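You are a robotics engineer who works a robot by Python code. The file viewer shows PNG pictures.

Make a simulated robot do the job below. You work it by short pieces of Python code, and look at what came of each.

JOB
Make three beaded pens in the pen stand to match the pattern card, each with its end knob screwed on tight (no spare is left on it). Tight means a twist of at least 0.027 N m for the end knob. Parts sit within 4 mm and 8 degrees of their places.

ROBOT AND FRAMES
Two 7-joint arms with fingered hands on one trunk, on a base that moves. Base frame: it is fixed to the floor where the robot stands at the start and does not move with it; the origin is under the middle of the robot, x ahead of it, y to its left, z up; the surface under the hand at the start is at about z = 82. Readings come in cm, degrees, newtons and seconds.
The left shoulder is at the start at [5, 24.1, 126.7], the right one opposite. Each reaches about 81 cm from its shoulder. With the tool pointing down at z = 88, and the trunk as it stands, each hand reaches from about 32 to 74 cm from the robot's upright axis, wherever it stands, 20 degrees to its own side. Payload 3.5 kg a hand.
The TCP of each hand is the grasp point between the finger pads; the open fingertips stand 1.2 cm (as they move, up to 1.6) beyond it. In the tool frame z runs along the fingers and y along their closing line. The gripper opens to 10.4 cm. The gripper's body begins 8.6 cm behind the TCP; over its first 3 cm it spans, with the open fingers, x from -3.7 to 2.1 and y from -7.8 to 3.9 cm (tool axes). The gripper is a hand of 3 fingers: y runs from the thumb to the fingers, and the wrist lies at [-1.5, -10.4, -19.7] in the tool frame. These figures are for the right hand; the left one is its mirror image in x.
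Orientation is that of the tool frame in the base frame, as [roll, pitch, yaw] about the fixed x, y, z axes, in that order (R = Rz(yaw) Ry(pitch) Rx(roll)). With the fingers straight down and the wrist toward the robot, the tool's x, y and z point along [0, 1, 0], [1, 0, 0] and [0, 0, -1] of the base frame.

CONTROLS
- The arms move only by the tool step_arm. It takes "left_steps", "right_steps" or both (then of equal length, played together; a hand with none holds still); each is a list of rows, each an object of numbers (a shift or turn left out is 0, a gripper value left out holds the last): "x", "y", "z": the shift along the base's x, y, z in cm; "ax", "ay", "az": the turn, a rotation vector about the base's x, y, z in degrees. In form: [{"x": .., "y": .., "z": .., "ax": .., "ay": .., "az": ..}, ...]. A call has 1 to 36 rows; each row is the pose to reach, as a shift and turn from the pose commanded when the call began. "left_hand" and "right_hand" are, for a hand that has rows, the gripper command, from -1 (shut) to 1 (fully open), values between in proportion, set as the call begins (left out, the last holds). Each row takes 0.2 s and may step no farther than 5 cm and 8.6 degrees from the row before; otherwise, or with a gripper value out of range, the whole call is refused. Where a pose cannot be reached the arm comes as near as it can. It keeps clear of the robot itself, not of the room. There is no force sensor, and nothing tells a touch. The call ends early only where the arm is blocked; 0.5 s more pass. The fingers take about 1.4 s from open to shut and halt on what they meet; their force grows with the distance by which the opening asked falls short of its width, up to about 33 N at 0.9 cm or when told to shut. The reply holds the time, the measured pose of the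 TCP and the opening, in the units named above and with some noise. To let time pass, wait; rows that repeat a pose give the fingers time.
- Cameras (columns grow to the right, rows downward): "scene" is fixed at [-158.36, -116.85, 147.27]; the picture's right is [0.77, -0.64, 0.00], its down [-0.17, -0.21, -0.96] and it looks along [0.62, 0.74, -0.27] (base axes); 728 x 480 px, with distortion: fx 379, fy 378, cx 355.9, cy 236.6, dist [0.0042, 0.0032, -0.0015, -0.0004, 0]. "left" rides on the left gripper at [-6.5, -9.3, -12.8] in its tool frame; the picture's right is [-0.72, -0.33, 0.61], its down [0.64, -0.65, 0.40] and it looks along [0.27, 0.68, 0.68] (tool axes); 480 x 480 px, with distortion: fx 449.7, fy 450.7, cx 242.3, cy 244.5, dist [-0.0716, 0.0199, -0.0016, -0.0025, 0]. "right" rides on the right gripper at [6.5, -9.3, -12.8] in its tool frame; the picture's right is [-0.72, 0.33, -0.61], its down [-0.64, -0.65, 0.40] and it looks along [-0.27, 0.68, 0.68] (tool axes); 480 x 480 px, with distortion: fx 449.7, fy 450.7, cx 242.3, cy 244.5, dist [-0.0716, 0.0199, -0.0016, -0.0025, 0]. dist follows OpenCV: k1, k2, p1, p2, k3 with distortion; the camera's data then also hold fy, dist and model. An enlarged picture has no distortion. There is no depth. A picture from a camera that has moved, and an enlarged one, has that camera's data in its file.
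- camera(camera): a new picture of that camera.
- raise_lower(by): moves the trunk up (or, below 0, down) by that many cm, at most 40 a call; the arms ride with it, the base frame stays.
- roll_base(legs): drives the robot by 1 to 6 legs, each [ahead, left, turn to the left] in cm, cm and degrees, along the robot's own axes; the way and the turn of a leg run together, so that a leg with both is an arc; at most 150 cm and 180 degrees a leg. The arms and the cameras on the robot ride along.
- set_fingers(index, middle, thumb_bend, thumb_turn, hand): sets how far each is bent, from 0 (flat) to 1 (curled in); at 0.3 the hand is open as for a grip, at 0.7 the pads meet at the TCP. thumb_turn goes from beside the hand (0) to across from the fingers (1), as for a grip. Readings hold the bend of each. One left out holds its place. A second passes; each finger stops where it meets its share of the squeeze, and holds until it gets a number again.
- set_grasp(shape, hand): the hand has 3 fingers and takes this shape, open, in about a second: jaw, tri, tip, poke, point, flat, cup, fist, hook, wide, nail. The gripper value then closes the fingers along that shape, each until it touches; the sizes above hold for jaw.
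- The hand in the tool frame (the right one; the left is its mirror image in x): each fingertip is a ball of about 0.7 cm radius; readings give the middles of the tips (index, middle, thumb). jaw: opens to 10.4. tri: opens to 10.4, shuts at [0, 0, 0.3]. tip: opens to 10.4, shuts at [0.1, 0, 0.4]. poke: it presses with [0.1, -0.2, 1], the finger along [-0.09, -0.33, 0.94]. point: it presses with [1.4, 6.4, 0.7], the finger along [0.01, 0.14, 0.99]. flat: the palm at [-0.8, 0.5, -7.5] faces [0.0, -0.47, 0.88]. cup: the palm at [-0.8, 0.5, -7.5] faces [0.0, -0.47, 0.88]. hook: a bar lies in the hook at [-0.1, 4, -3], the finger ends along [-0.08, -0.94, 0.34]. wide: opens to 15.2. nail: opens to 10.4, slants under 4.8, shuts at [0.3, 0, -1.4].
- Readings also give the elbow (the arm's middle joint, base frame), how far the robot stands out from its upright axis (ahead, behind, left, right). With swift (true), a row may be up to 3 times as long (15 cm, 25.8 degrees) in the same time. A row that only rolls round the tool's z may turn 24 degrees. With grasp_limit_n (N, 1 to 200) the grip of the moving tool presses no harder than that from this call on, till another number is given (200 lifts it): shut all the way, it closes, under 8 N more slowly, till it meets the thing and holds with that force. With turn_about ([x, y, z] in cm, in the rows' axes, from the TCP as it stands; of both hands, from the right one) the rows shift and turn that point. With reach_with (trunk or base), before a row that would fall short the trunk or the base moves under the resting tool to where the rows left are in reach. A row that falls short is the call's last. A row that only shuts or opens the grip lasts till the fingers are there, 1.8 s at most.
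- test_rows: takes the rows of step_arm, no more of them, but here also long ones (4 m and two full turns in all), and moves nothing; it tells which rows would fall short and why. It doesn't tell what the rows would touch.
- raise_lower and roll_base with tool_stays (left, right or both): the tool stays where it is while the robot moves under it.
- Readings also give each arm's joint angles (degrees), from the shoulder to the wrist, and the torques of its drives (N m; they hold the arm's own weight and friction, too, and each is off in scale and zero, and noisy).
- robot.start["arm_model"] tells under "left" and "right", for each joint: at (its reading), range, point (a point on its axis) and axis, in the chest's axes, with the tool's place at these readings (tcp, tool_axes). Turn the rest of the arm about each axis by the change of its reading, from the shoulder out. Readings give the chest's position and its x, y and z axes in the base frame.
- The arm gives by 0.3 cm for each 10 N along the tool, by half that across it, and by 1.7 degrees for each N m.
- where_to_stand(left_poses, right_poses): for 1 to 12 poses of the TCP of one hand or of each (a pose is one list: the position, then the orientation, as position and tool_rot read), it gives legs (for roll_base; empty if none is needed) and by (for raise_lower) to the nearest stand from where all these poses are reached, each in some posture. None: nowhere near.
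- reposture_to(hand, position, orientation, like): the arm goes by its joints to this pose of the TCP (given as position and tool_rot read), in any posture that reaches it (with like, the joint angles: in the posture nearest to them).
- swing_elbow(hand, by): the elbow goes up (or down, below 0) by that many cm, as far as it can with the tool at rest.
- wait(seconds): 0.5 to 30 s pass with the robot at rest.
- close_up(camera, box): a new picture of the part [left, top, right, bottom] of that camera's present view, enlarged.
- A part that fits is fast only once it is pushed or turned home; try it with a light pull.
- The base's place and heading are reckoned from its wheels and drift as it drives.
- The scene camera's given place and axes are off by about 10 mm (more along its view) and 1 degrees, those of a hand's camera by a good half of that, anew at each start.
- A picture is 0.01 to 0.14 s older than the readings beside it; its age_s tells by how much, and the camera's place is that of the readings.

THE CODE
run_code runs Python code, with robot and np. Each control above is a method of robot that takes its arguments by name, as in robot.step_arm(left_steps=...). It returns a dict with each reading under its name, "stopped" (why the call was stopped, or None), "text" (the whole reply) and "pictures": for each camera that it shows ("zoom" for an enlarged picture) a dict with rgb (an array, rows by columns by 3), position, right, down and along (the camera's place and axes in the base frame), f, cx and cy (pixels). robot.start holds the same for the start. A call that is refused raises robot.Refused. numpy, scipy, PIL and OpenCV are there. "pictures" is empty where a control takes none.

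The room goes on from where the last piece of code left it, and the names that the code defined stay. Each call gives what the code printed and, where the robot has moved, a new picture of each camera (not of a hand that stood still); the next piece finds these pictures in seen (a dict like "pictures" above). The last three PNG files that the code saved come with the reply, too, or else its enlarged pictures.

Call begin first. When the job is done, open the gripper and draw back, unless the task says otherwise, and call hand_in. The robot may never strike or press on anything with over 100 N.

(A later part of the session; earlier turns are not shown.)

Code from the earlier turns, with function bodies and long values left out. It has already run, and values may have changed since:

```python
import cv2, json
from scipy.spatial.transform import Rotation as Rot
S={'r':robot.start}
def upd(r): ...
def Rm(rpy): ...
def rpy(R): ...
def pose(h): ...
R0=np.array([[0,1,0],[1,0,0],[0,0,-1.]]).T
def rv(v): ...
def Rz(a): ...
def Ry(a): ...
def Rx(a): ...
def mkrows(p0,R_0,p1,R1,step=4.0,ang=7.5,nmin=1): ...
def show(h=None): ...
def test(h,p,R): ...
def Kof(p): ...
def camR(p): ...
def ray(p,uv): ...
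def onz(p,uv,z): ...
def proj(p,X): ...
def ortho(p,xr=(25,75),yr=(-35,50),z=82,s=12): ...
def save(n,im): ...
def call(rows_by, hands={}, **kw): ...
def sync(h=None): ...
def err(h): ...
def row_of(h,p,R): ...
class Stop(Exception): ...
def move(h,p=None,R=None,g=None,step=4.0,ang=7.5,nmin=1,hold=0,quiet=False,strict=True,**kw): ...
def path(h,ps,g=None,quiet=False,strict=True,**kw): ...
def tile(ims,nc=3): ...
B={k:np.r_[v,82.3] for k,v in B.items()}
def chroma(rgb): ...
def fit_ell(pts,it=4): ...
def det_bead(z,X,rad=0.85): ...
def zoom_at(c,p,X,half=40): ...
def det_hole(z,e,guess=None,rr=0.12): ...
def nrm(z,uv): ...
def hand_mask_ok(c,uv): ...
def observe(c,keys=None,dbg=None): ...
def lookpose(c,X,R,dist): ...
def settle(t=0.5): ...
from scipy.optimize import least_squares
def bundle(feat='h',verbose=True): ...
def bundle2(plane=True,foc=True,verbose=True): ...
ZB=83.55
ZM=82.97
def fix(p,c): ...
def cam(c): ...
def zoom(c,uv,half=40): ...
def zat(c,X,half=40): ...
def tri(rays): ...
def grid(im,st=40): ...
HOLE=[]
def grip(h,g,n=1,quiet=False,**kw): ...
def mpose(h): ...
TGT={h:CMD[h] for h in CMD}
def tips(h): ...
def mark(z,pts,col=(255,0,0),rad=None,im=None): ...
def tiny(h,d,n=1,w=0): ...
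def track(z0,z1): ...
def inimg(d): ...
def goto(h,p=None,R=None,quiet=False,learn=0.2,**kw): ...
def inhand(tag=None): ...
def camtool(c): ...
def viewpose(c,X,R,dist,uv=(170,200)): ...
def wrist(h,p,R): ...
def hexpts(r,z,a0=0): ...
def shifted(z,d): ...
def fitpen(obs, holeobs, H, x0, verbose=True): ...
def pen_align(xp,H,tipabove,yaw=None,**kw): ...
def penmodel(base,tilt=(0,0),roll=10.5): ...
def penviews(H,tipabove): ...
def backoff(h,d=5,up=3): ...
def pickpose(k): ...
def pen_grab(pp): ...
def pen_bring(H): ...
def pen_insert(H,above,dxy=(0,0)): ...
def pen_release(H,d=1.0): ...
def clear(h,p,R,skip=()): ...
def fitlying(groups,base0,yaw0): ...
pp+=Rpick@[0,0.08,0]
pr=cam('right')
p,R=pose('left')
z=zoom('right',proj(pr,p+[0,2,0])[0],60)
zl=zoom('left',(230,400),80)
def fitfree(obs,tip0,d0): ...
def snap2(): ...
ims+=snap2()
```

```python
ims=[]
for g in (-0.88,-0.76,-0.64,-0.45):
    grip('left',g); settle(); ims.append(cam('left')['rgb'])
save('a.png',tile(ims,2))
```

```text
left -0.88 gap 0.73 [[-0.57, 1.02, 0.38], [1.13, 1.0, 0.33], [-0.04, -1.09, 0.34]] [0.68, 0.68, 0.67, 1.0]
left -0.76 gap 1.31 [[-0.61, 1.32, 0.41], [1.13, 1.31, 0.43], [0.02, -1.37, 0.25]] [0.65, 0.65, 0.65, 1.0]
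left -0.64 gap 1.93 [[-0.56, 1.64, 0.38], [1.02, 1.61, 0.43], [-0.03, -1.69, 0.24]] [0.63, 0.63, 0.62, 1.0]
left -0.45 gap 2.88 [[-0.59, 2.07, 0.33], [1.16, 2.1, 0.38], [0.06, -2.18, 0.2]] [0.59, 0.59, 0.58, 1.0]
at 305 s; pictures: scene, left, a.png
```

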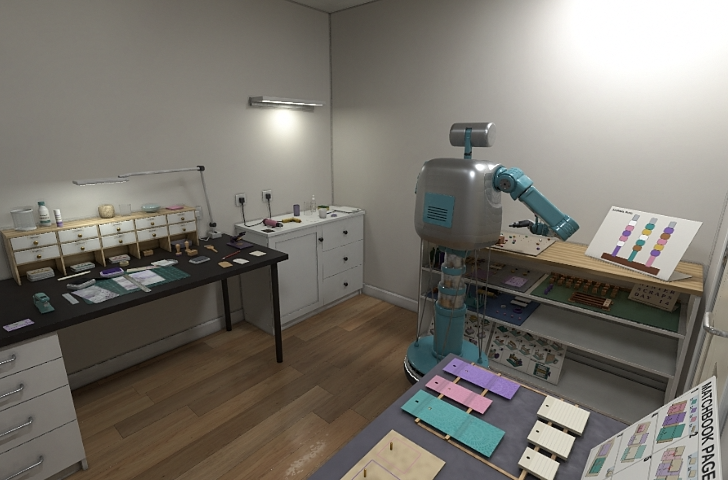

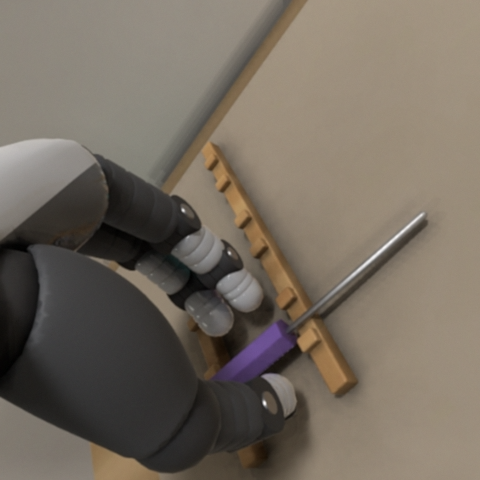

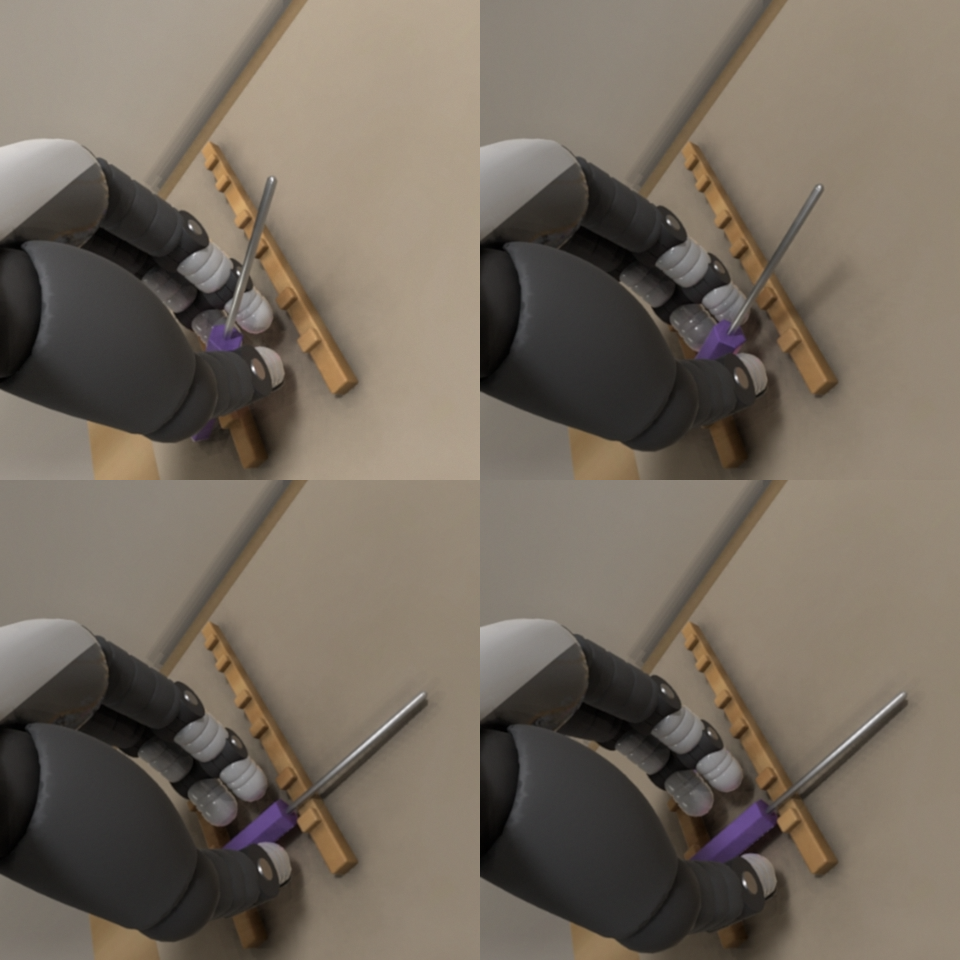

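```python
goto('left',pp+[0,0,4],step=1,quiet=True); grip('left',0.6)
goto('left',[53.5,38,92],Rz(5)@Ry(10)@R0); settle()
pa=cam('left'); Za=[zat('left',X) for X in [(54.7,41,84.4),(56,33.8,84),(57,27.5,83.7)]]
goto('left',[50,36,90],Rz(-15)@Ry(-5)@R0); settle()
pb=cam('left'); Zb=[zat('left',X) for X in [(54.7,41,84.4),(56,33.8,84),(57,27.5,83.7)]]
save('a.png',tile([grid(z['rgb']) for z in Za+Zb]))
```

```text
left 0.6 gap 8.47 [[-0.62, 4.81, 0.37], [1.14, 4.77, 0.46], [-0.07, -4.94, 0.23]] [0.38, 0.38, 0.37, 0.99]
left at [53.41 38.05 92.04] e [-0.09  0.05  0.04] [ 0.31 -0.07 -0.  ] off [ 0.05 -0.01 -0.13] gap 8.48 q [65.3, 59.5, -73.3, 87.1, 59.2, -58.0, 37.7]
left at [49.86 35.98 90.18] e [-0.14 -0.02  0.18] [ 0.22  0.04 -0.2 ] off [ 0.02 -0.01 -0.09] gap 8.48 q [54.1, 70.6, -74.3, 100.6, 51.2, -31.3, 30.4]
at 311 s; pictures: scene, left, a.png
```

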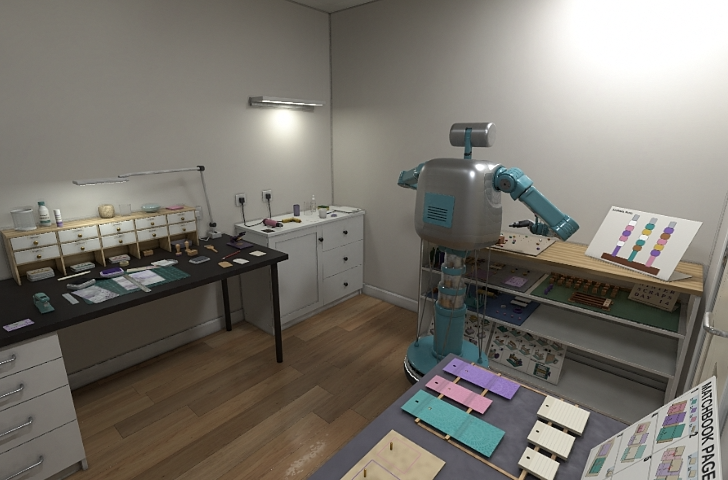

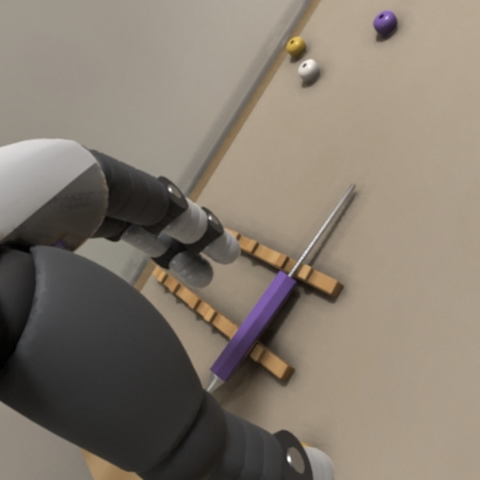

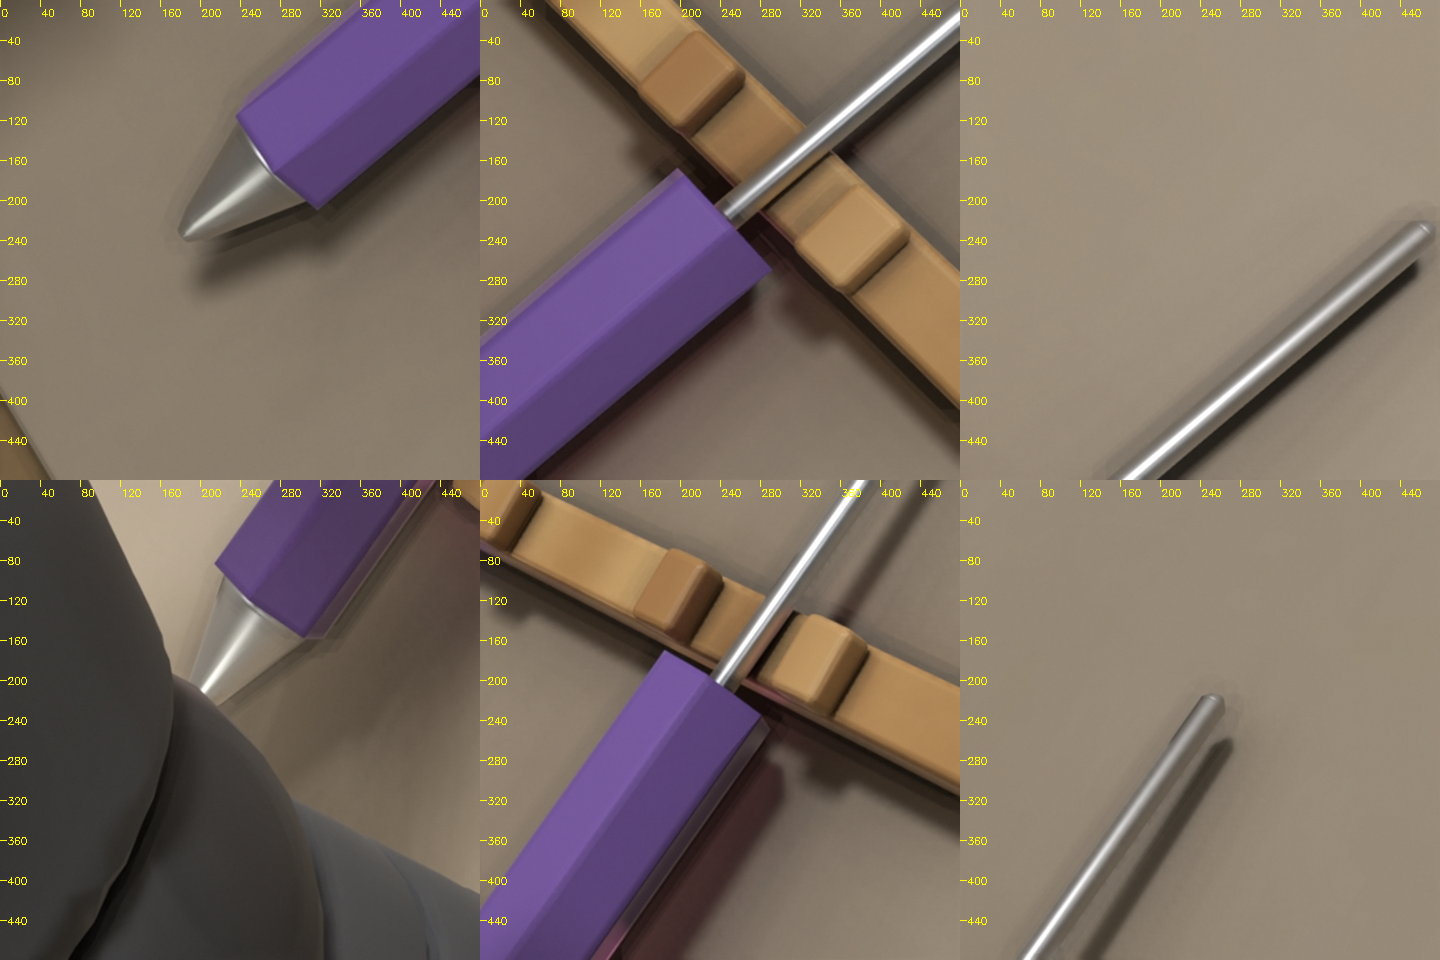

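```python
G=[[(Za[0],'bot',v) for v in [(236,116),(273,173),(318,209)]]+[(Za[0],'tip',(183,236))]+[(Za[1],'top',v) for v in [(199,169),(245,221),(292,268)]]+[(Za[2],'end',(469,226))],
   [(Zb[0],'bot',v) for v in [(215,83),(250,120),(303,157),(320,159)]]+[(Zb[1],'top',v) for v in [(185,171),(229,197),(280,236),(289,248)]]+[(Zb[2],'end',(256,217))]]
xl,M=fitlying(G,[56.1,33.7,84.0],9); print(M['top'],M['tip'],M['end'])
```

```text
5.872778571412983 [56.17 33.63 84.02  8.61  4.39 59.83  0.06 -0.04 -0.02 -0.06  0.04  0.02]
[[56.49 33.64 84.57]
 [55.87 33.54 84.57]
 [55.55 33.54 84.02]
 [55.85 33.63 83.48]
 [56.47 33.72 83.48]
 [56.8  33.73 84.02]] [[55.   41.36 84.62]] [[57.14 27.22 83.52]]
at 311 s; pictures: none, as the robot has not moved
```

```python
base=xl[:3].copy(); Up=(M['tip'][0]-base)/7.84
Rpick=Rz(8.6)@Rx(4.4+6)@Ry(10)@R0
pp=base+Up*2.15-Rpick@[0,-0.08,0.34]+[0,0,-0.03]
grip('left',-0.55); print(pp,clear('left',pp,Rpick))
goto('left',pp+[0,0,4],Rpick,quiet=True); goto('left',pp+[0,0,1],step=1,quiet=True); goto('left',pp,step=0.3); settle()
z0=zat('left',pose('left')[0],110); print(tips('left'))
im=mark(z0,[base,base+[0,0,0.55],base+Up*2+[0,0,0.55]],(0,255,0))
grip('left',-1,n=3,grasp_limit_n=6); settle(0.6)
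z1=zat('left',pose('left')[0],110)
save('a.png',cv2.resize(np.hstack([im,z1['rgb']]),(1440,720)))
```

```text
left -0.55 gap 2.46 [[-0.64, 1.95, 0.44], [1.07, 1.93, 0.4], [0.03, -2.07, 0.3]] [0.61, 0.61, 0.61, 1.0]
[55.99 35.71 84.47] {'rod': (6.7, 0.0, 0.0), 'stand': (10.6, 0.0), 'wall': (11.2, 9.0), 'mat': (6.8, 7.0)}
left at [56.09 35.85 84.6 ] e [0.1  0.14 0.13] [ 0.11 -0.08  0.08] off [ 0.04 -0.01 -0.08] gap 2.39 q [61.4, 43.9, -75.8, 73.5, 41.8, -60.9, 46.4]
[[57.86 35.67 83.77]
 [57.72 37.29 84.08]
 [54.02 35.54 84.66]]
left -1 gap 1.01 [[-0.54, 1.1, 0.38], [1.12, 1.18, 0.32], [-0.05, -1.08, 0.19]] [0.67, 0.67, 0.66, 1.0]
at 319 s; pictures: scene, left, a.png
```

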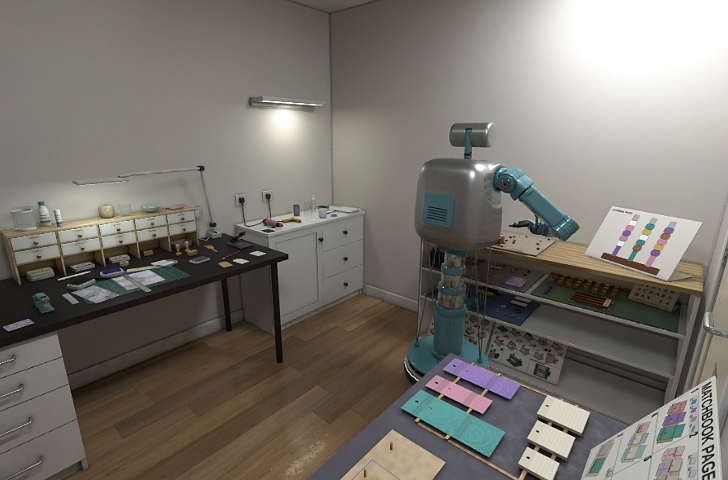

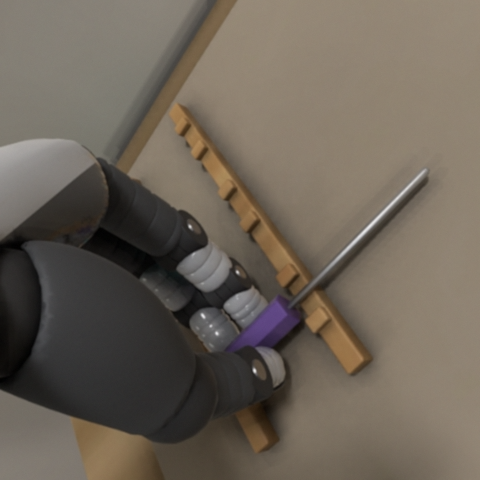

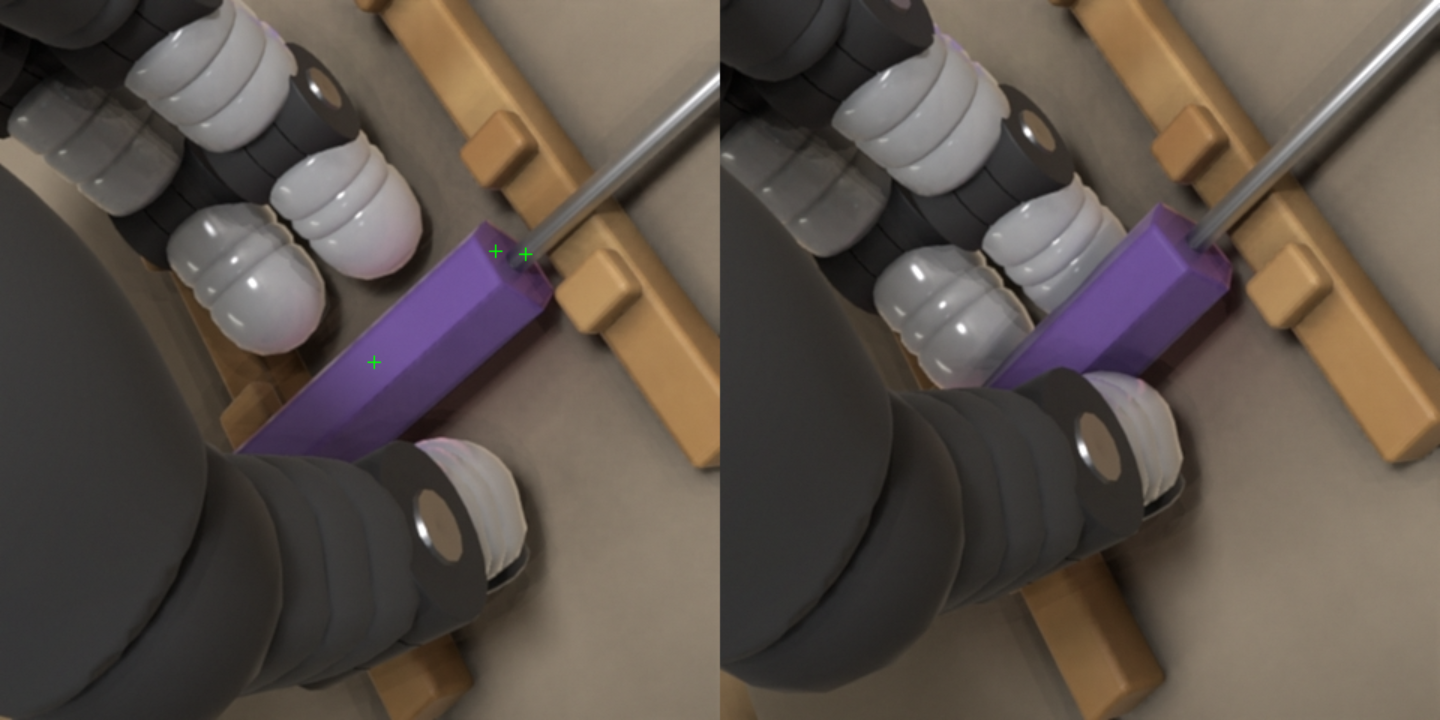

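```python
ims=[]
def hz(): ims.append(zoom('left',(290,310),70)['rgb']); print(S['r']['left_fingertips'])
hz()
goto('left',pp+[0,0,1.5],step=0.3,quiet=True); goto('left',pp+[0,0,4],step=0.8,quiet=True); settle(); hz()
Rins=Rz(10.5-25)@Rx(-90+6)@R0
def slerp(Ra,Rb,t): return rv(Rot.from_matrix(Rb@Ra.T).as_rotvec(degrees=True)*t)@Ra
goto('left',[52,33,90.5],slerp(Rpick,Rins,0.3),step=0.8,ang=3,quiet=True); settle(); hz()
save('a.png',tile(ims))
```

```text
[[-0.54, 1.1, 0.38], [1.12, 1.18, 0.32], [0.04, -1.14, 0.22]]
[[-0.54, 1.1, 0.38], [1.12, 1.18, 0.32], [0.04, -1.14, 0.22]]
[[-0.54, 1.1, 0.38], [1.12, 1.18, 0.32], [0.04, -1.14, 0.22]]
at 325 s; pictures: scene, left, a.png
```

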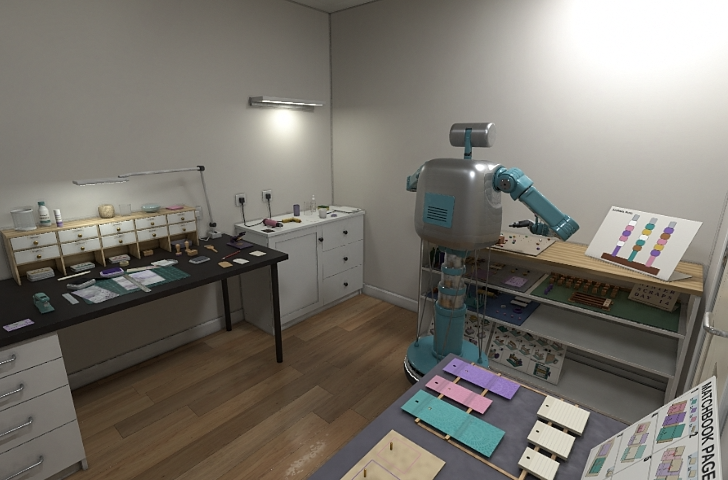

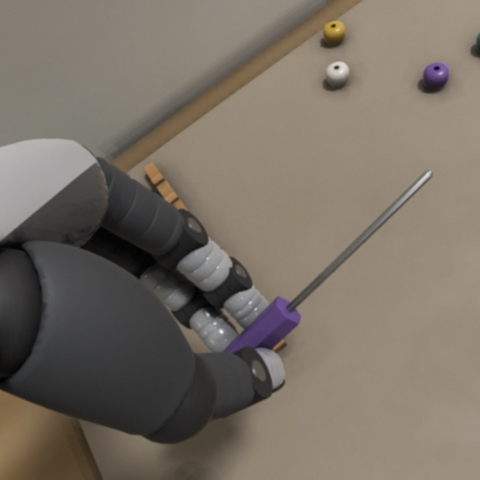

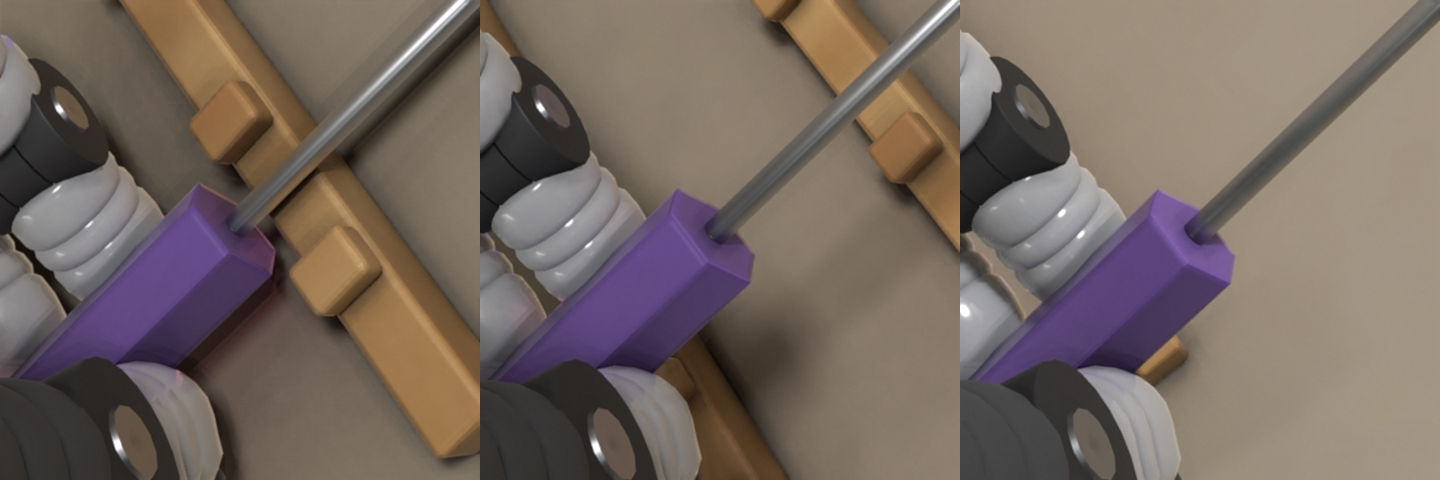

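```python
ims=[]
goto('right',[39.3,-8.5,93],Rz(32)@Rx(63)@R0,quiet=True)
goto('left',[48,30,92.5],slerp(Rpick,Rins,0.65),step=0.8,ang=3,quiet=True); settle(); hz()
goto('left',[46,26,94.5],Rins,step=0.8,ang=3,quiet=True); settle(); hz()
H=HOLE[0]
goto('left',H+[0,0.3,7.6],step=0.8); settle(); hz()
save('b.png',tile(ims))
Z=penviews(H,2.0)
```

```text
[[-0.62, 1.01, 0.29], [1.05, 1.14, 0.32], [0.09, -1.29, 0.39]]
[[-0.62, 1.01, 0.29], [1.05, 1.14, 0.32], [0.01, -1.12, 0.29]]
left at [43.28 16.99 94.73] e [ 0.04 -0.03  0.02] [-0.03  0.31 -0.28] off [-0.01  0.02 -0.09] gap 0.84 q [15.4, 40.9, -26.0, 80.5, 136.5, -54.4, -16.7]
[[-0.62, 1.01, 0.29], [1.05, 1.14, 0.32], [0.01, -1.12, 0.29]]
at 336 s; pictures: scene, right, left, b.png, a.png
```

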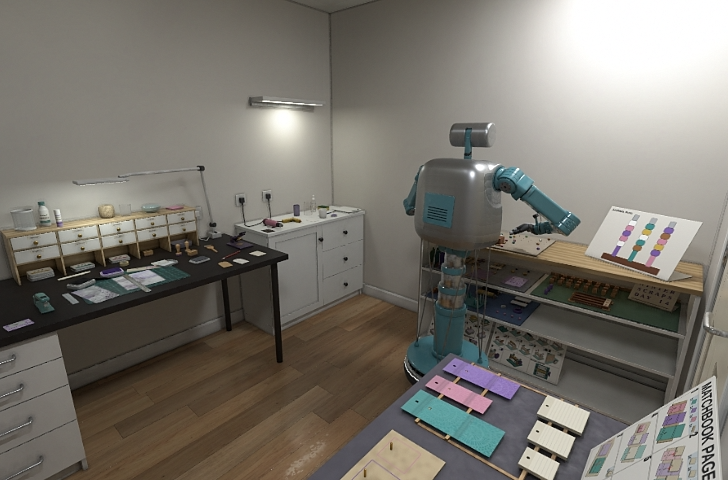

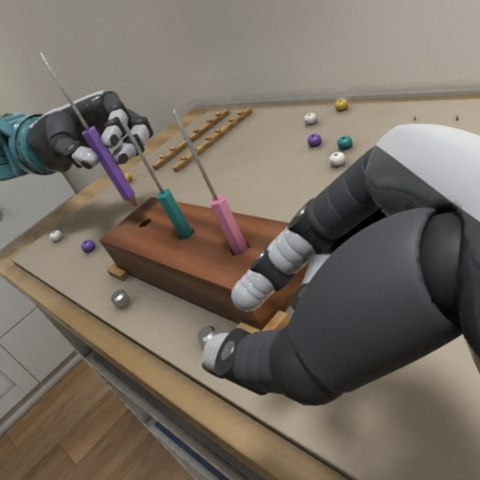

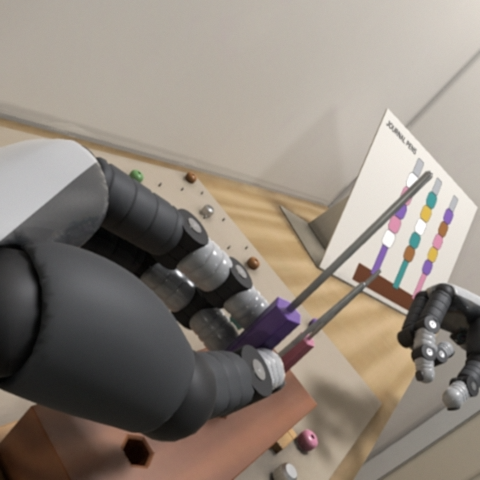

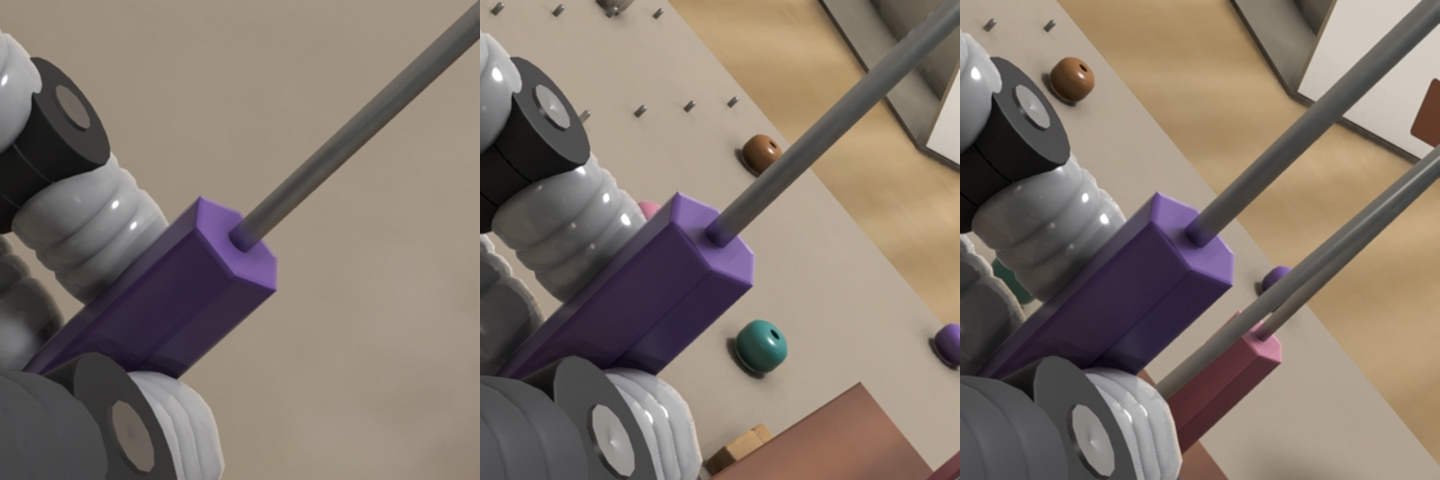

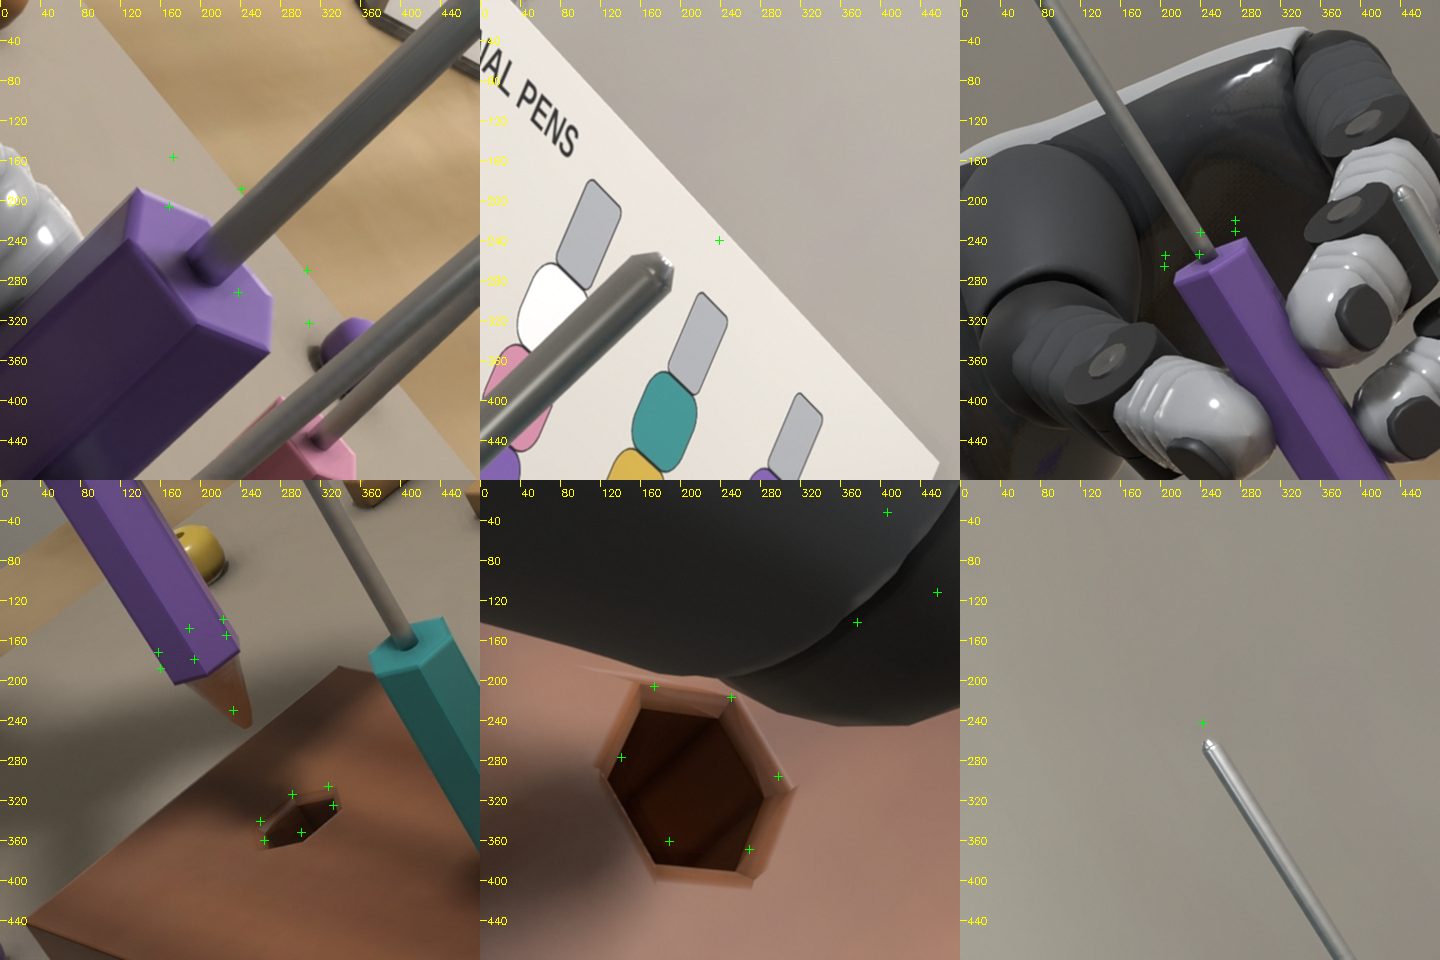

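```python
obs=[(Z[0],'top',v) for v in [(136,188),(272,299),(270,352),(197,324),(129,239)]]+[(Z[1],'end',(185,262))]+[(Z[2],'top',v) for v in [(286,237),(285,248),(250,273),(215,284),(215,273)]]+[(Z[3],'bot',v) for v in [(240,172),(208,197),(175,204)]]+[(Z[3],'tip',(247,246)),(Z[5],'end',(248,262))]
ho=[(Z[3],'hin',v) for v in [(332,317),(298,326),(263,352)]]+[(Z[4],'hin',v) for v in [(162,228),(238,238),(285,317),(256,391),(176,384),(127,299)]]
xp,M=fitpen(obs,ho,H,pose('left')[0]+[0,0,2.2])
p,R=pen_align(xp,H,0.8); print(p-TGT['left'][0],wrist('left',p,R),clear('left',p-[0,0,3.6],R,skip=(0,)))
goto('left',p,R,ang=2,step=0.4); settle(1)
Z=penviews(H,0.8)
```

```text
cost 4.633193595140493 base [43.3  16.76 96.85] tilt [-2.07  0.  ] roll vs hole -0.5024159699055772 camshift [ 0.06 -0.02  0.18  0.06  0.05  0.17] dims [0.63 6.6  6.52 7.81] tip [43.3  16.48 89.05] tip-H [ 0.06 -0.24  1.94]
[-0.06  0.04 -1.09] [37.86 38.7  94.97] {'rod': (6.3, 10.0, 1.0), 'stand': (2.0, 10.0), 'wall': (26.1, 6.0), 'mat': (2.9, 2.0)}
left at [43.22 16.97 93.8 ] e [ 0.04 -0.08  0.18] [-0.1   0.1  -0.07] off [ 0.    0.01 -0.06] gap 0.84 q [14.9, 40.9, -26.2, 80.7, 135.1, -53.2, -17.2]
at 338 s; pictures: scene, left, a.png
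```

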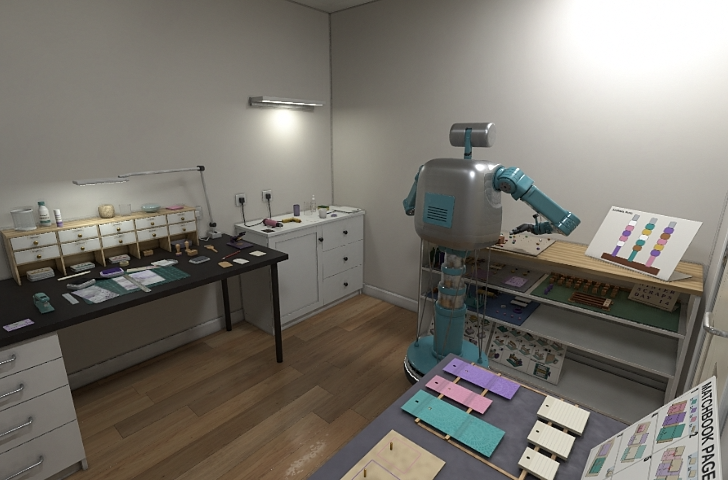

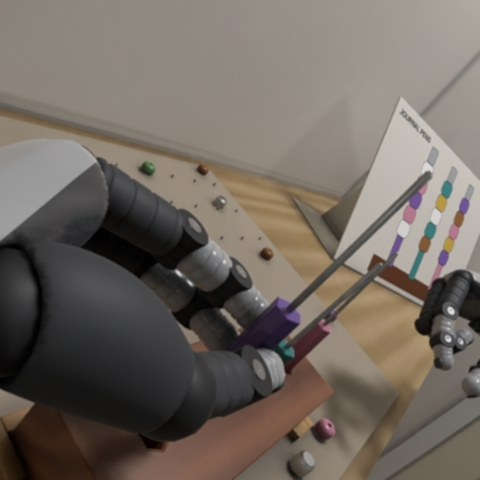

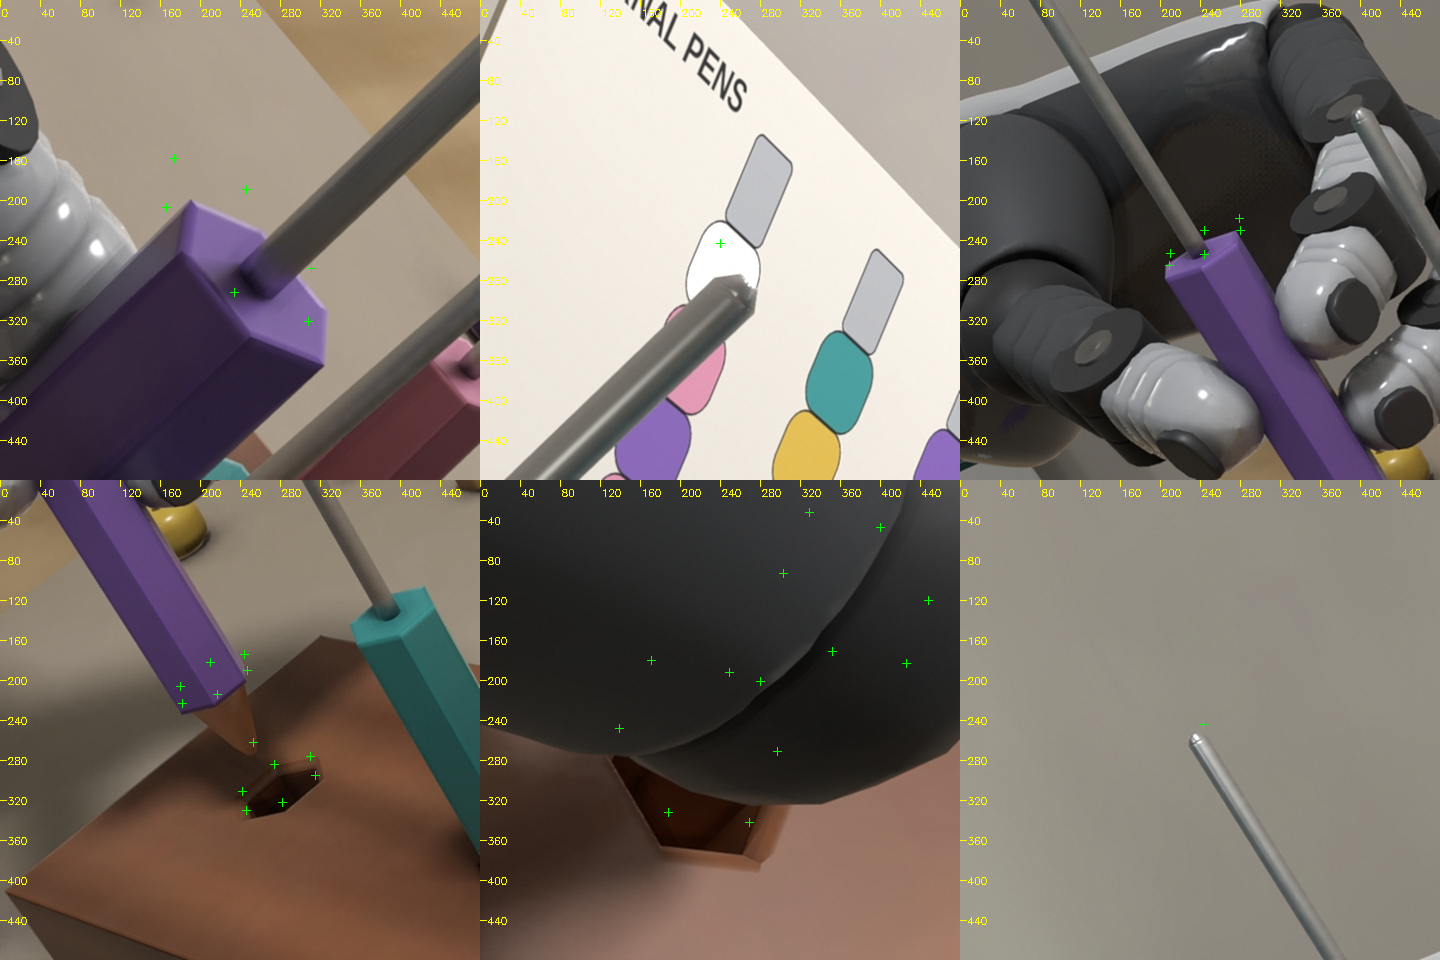

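```python
pen_insert(H,0.8,(0.08,0.03))
```

```text
left at [43.32 17.03 91.  ] e [ 0.06 -0.05 -0.02] [-0.22  0.03 -0.08] off [ 0.    0.01 -0.06] gap 0.84 q [15.7, 37.5, -26.2, 73.7, 134.8, -56.6, -21.4]
[[44.21 16.42 91.58]
 [44.37 16.59 89.92]
 [42.16 17.02 90.97]]
at 342 s; pictures: scene, left, a.png
```

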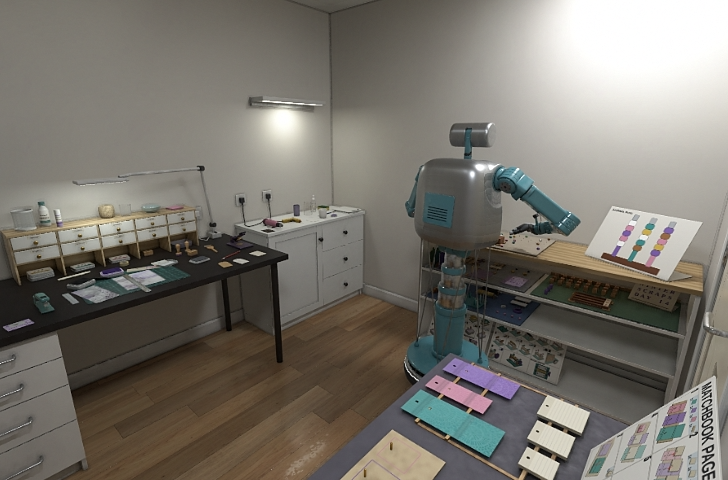

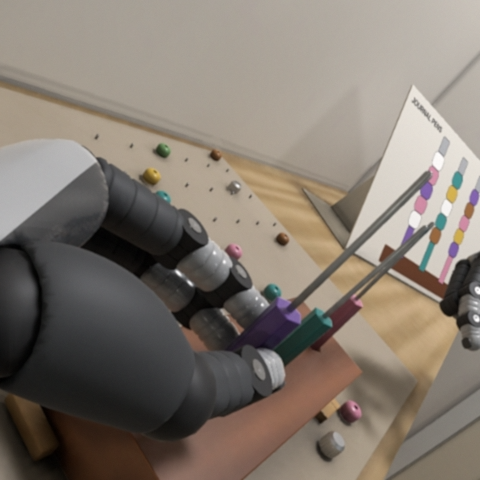

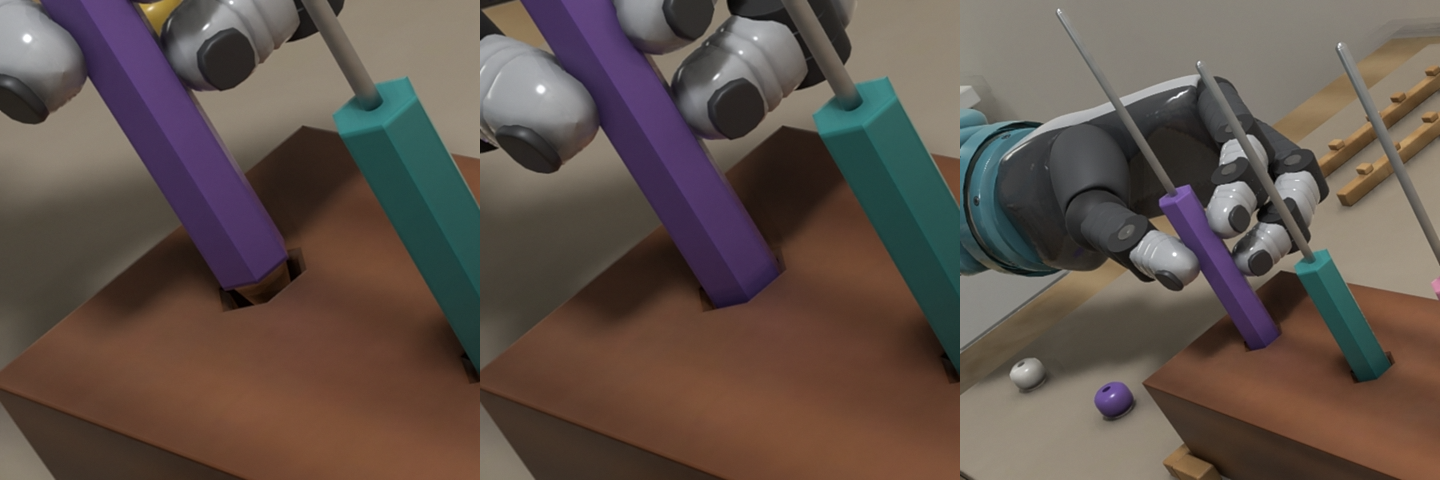

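```python
pen_release(H,1.2)
backoff('left',7,5); settle()
pl=cam('left')
zc=zoom('left',proj(pl,[60,-62,94])[0],90)
save('b.png',cv2.resize(zc['rgb'],(960,960)))
```

```text
left at [43.14 17.05 89.91] e [-0.12 -0.03  0.09] [-0.22  0.03 -0.08] off [ 0.    0.01 -0.06] gap 0.84 q [16.2, 36.0, -26.2, 70.5, 134.6, -58.1, -23.5]
left -0.45 gap 2.7 [[-0.59, 2.09, 0.41], [1.11, 2.02, 0.44], [-0.01, -2.18, 0.26]] [0.59, 0.59, 0.6, 1.0]
left at [44.91 23.94 94.78] e [-0.05  0.07 -0.04] [-0.1   0.1  -0.07] off [-0.02 -0.   -0.06] gap 2.74 q [19.8, 43.9, -23.7, 69.2, 138.6, -64.6, -19.0]
at 348 s; pictures: scene, left, a.png, b.png
```

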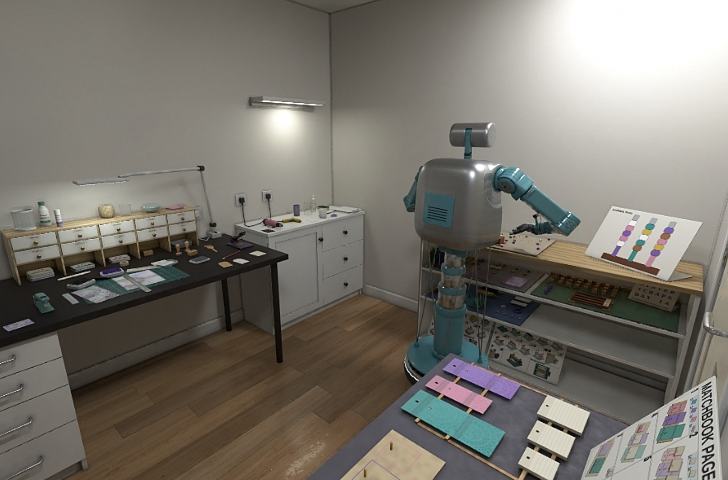

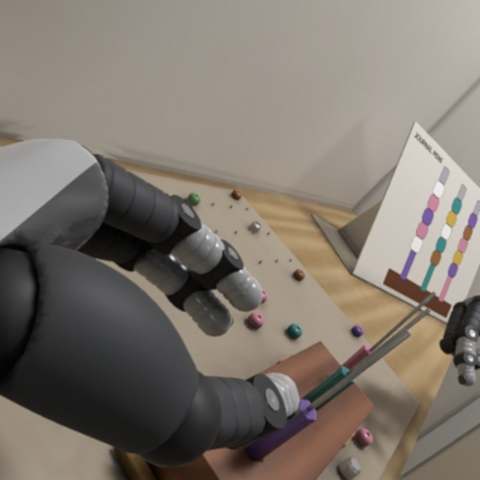

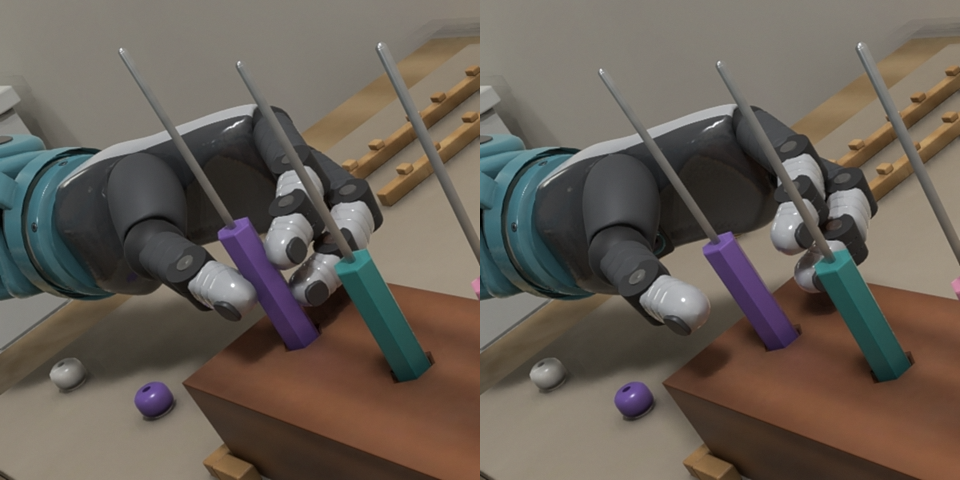

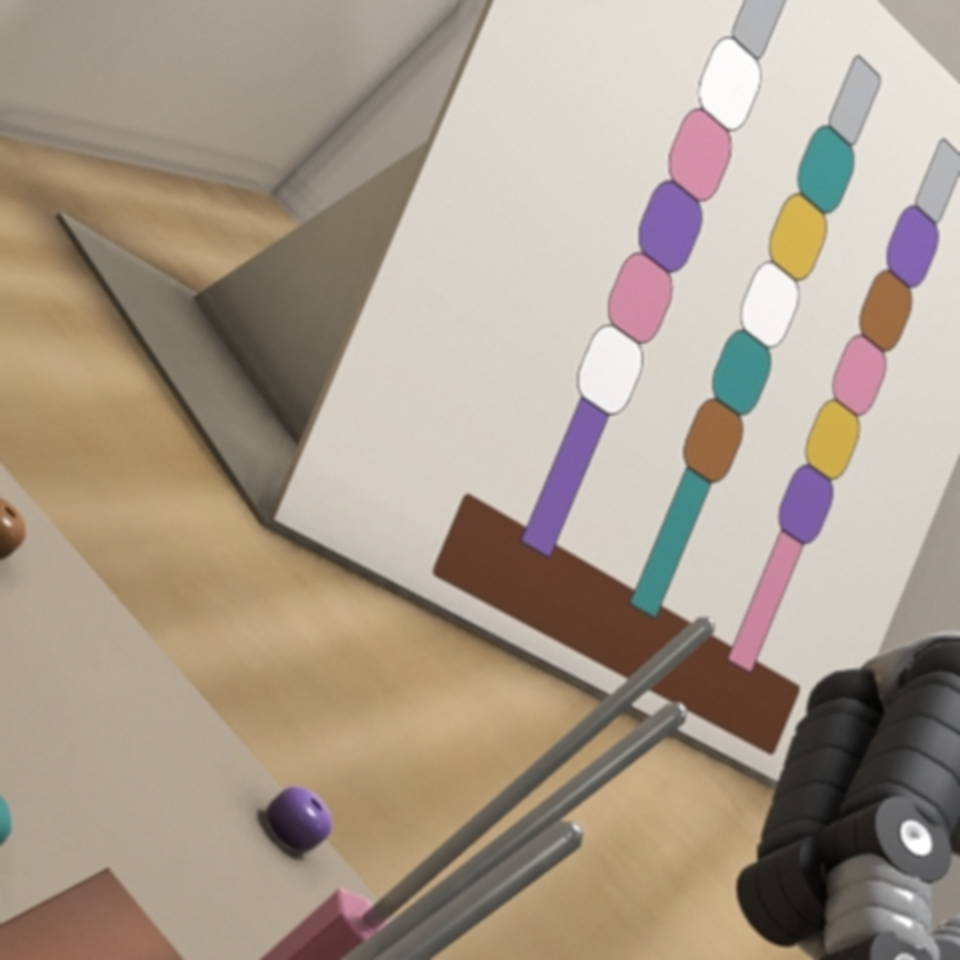

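```python
B.update({'w1':np.r_[68.3,21.3,ZB],'w2':np.r_[61.8,10.5,ZB],'b2':np.r_[62.2,-13.4,ZB],'p2':np.r_[53.2,-18.2,ZB],'y3':np.r_[48.8,39.6,ZB],'p3':np.r_[38.4,27.9,ZB],'w3':np.r_[36.3,36.2,ZB]})
ZT=97.85
SG={'right':1,'left':-1}
def Rgrip(yaw): return Rz(yaw)@Ry(-3)@R0
def watchpose(h,j=1,dist=32,hd=20,r=62):
    s=SG[h]; R=Rz(s*hd)@Rx(s*r)@R0
    uv=(170,200) if h=='right' else (314,200)
    p,cp,d=viewpose(h,np.r_[HOLE[j][:2],ZT+0.5],R,dist,uv)
    return p,R,cp,d
for h in SG:
    p,R,cp,d=watchpose(h); print(h,p,cp,np.degrees(np.arctan2(d[1],d[0])),np.degrees(np.arcsin(-d[2])),clear(h,p,R),test(h,p,R).split('\n')[0])
p,R,cp,d=watchpose('left')
goto('left',[44,27,101],quiet=True); goto('left',p,R)
upd(robot.set_grasp(shape='tri',hand='left')); grip('left',-0.9)
goto('right',[42,-14,102],quiet=True)
upd(robot.set_grasp(shape='tri',hand='right')); grip('right',-0.4)
X=B['b2']; R=Rgrip(20)
print(test('right',X+[0,0,0.5],R),clear('right',X+[0,0,0.5],R))
goto('right',X+[-4,0,16],R,quiet=True); goto('right',X+[0,0,3.5]); settle()
z=zat('right',X,60)
save('a.png',mark(z,[X,X+[0,0,0.6]]))
```

```text
right [37.29 -3.75 99.69] [ 30.63 -15.31 111.63] 61.72494289130442 24.511695492386394 {'rod': (8.2, 10.0, 2.0), 'stand': (13.2, 10.0), 'wall': (36.8, 9.0), 'mat': (17.6, 6.0)} every row is in reach
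left [ 36.08  25.18 100.16] [ 30.56  35.74 112.  ] -61.39702809166685 25.252158850616286 {'rod': (8.4, 10.0, 0.0), 'stand': (14.2, 10.0), 'wall': (31.2, 6.0), 'mat': (18.1, 6.0)} every row is in reach
left at [ 36.14  24.98 100.17] e [ 0.06 -0.2   0.01] [ 0.14 -0.2   0.06] off [-0.01 -0.02 -0.04] gap 2.74 q [-3.5, 70.1, -11.8, 106.1, 136.6, -48.1, -15.7]
left -0.9 gap 0.71 [[-0.96, 0.88, 0.38], [0.87, 0.96, 0.39], [-0.01, -1.02, 0.28]] [0.69, 0.68, 0.67, 1.0]
right -0.4 gap 3.05 [[0.92, 2.23, 0.43], [-0.74, 2.31, 0.44], [0.05, -2.29, 0.29]] [0.58, 0.58, 0.58, 1.0]
every row is in reach
right fingertips at the last pose, as now bent (base frame): [[64.0, -11.7, 83.6], [64.7, -13.2, 83.6], [60.1, -14.0, 83.4]] {'rod': (11.7, 0.0, 2.0), 'stand': (13.4, 0.0), 'wall': (15.1, 9.0), 'mat': (6.0, 7.0)}
right at [ 62.08 -13.62  87.15] e [-0.12 -0.22  0.1 ] [-0.08  0.5   0.2 ] off [-0.16  0.2   0.08] gap 3.2 q [67.0, 26.3, -81.8, 67.3, 47.9, -41.0, 32.9]
at 362 s; pictures: scene, right, left, a.png
```

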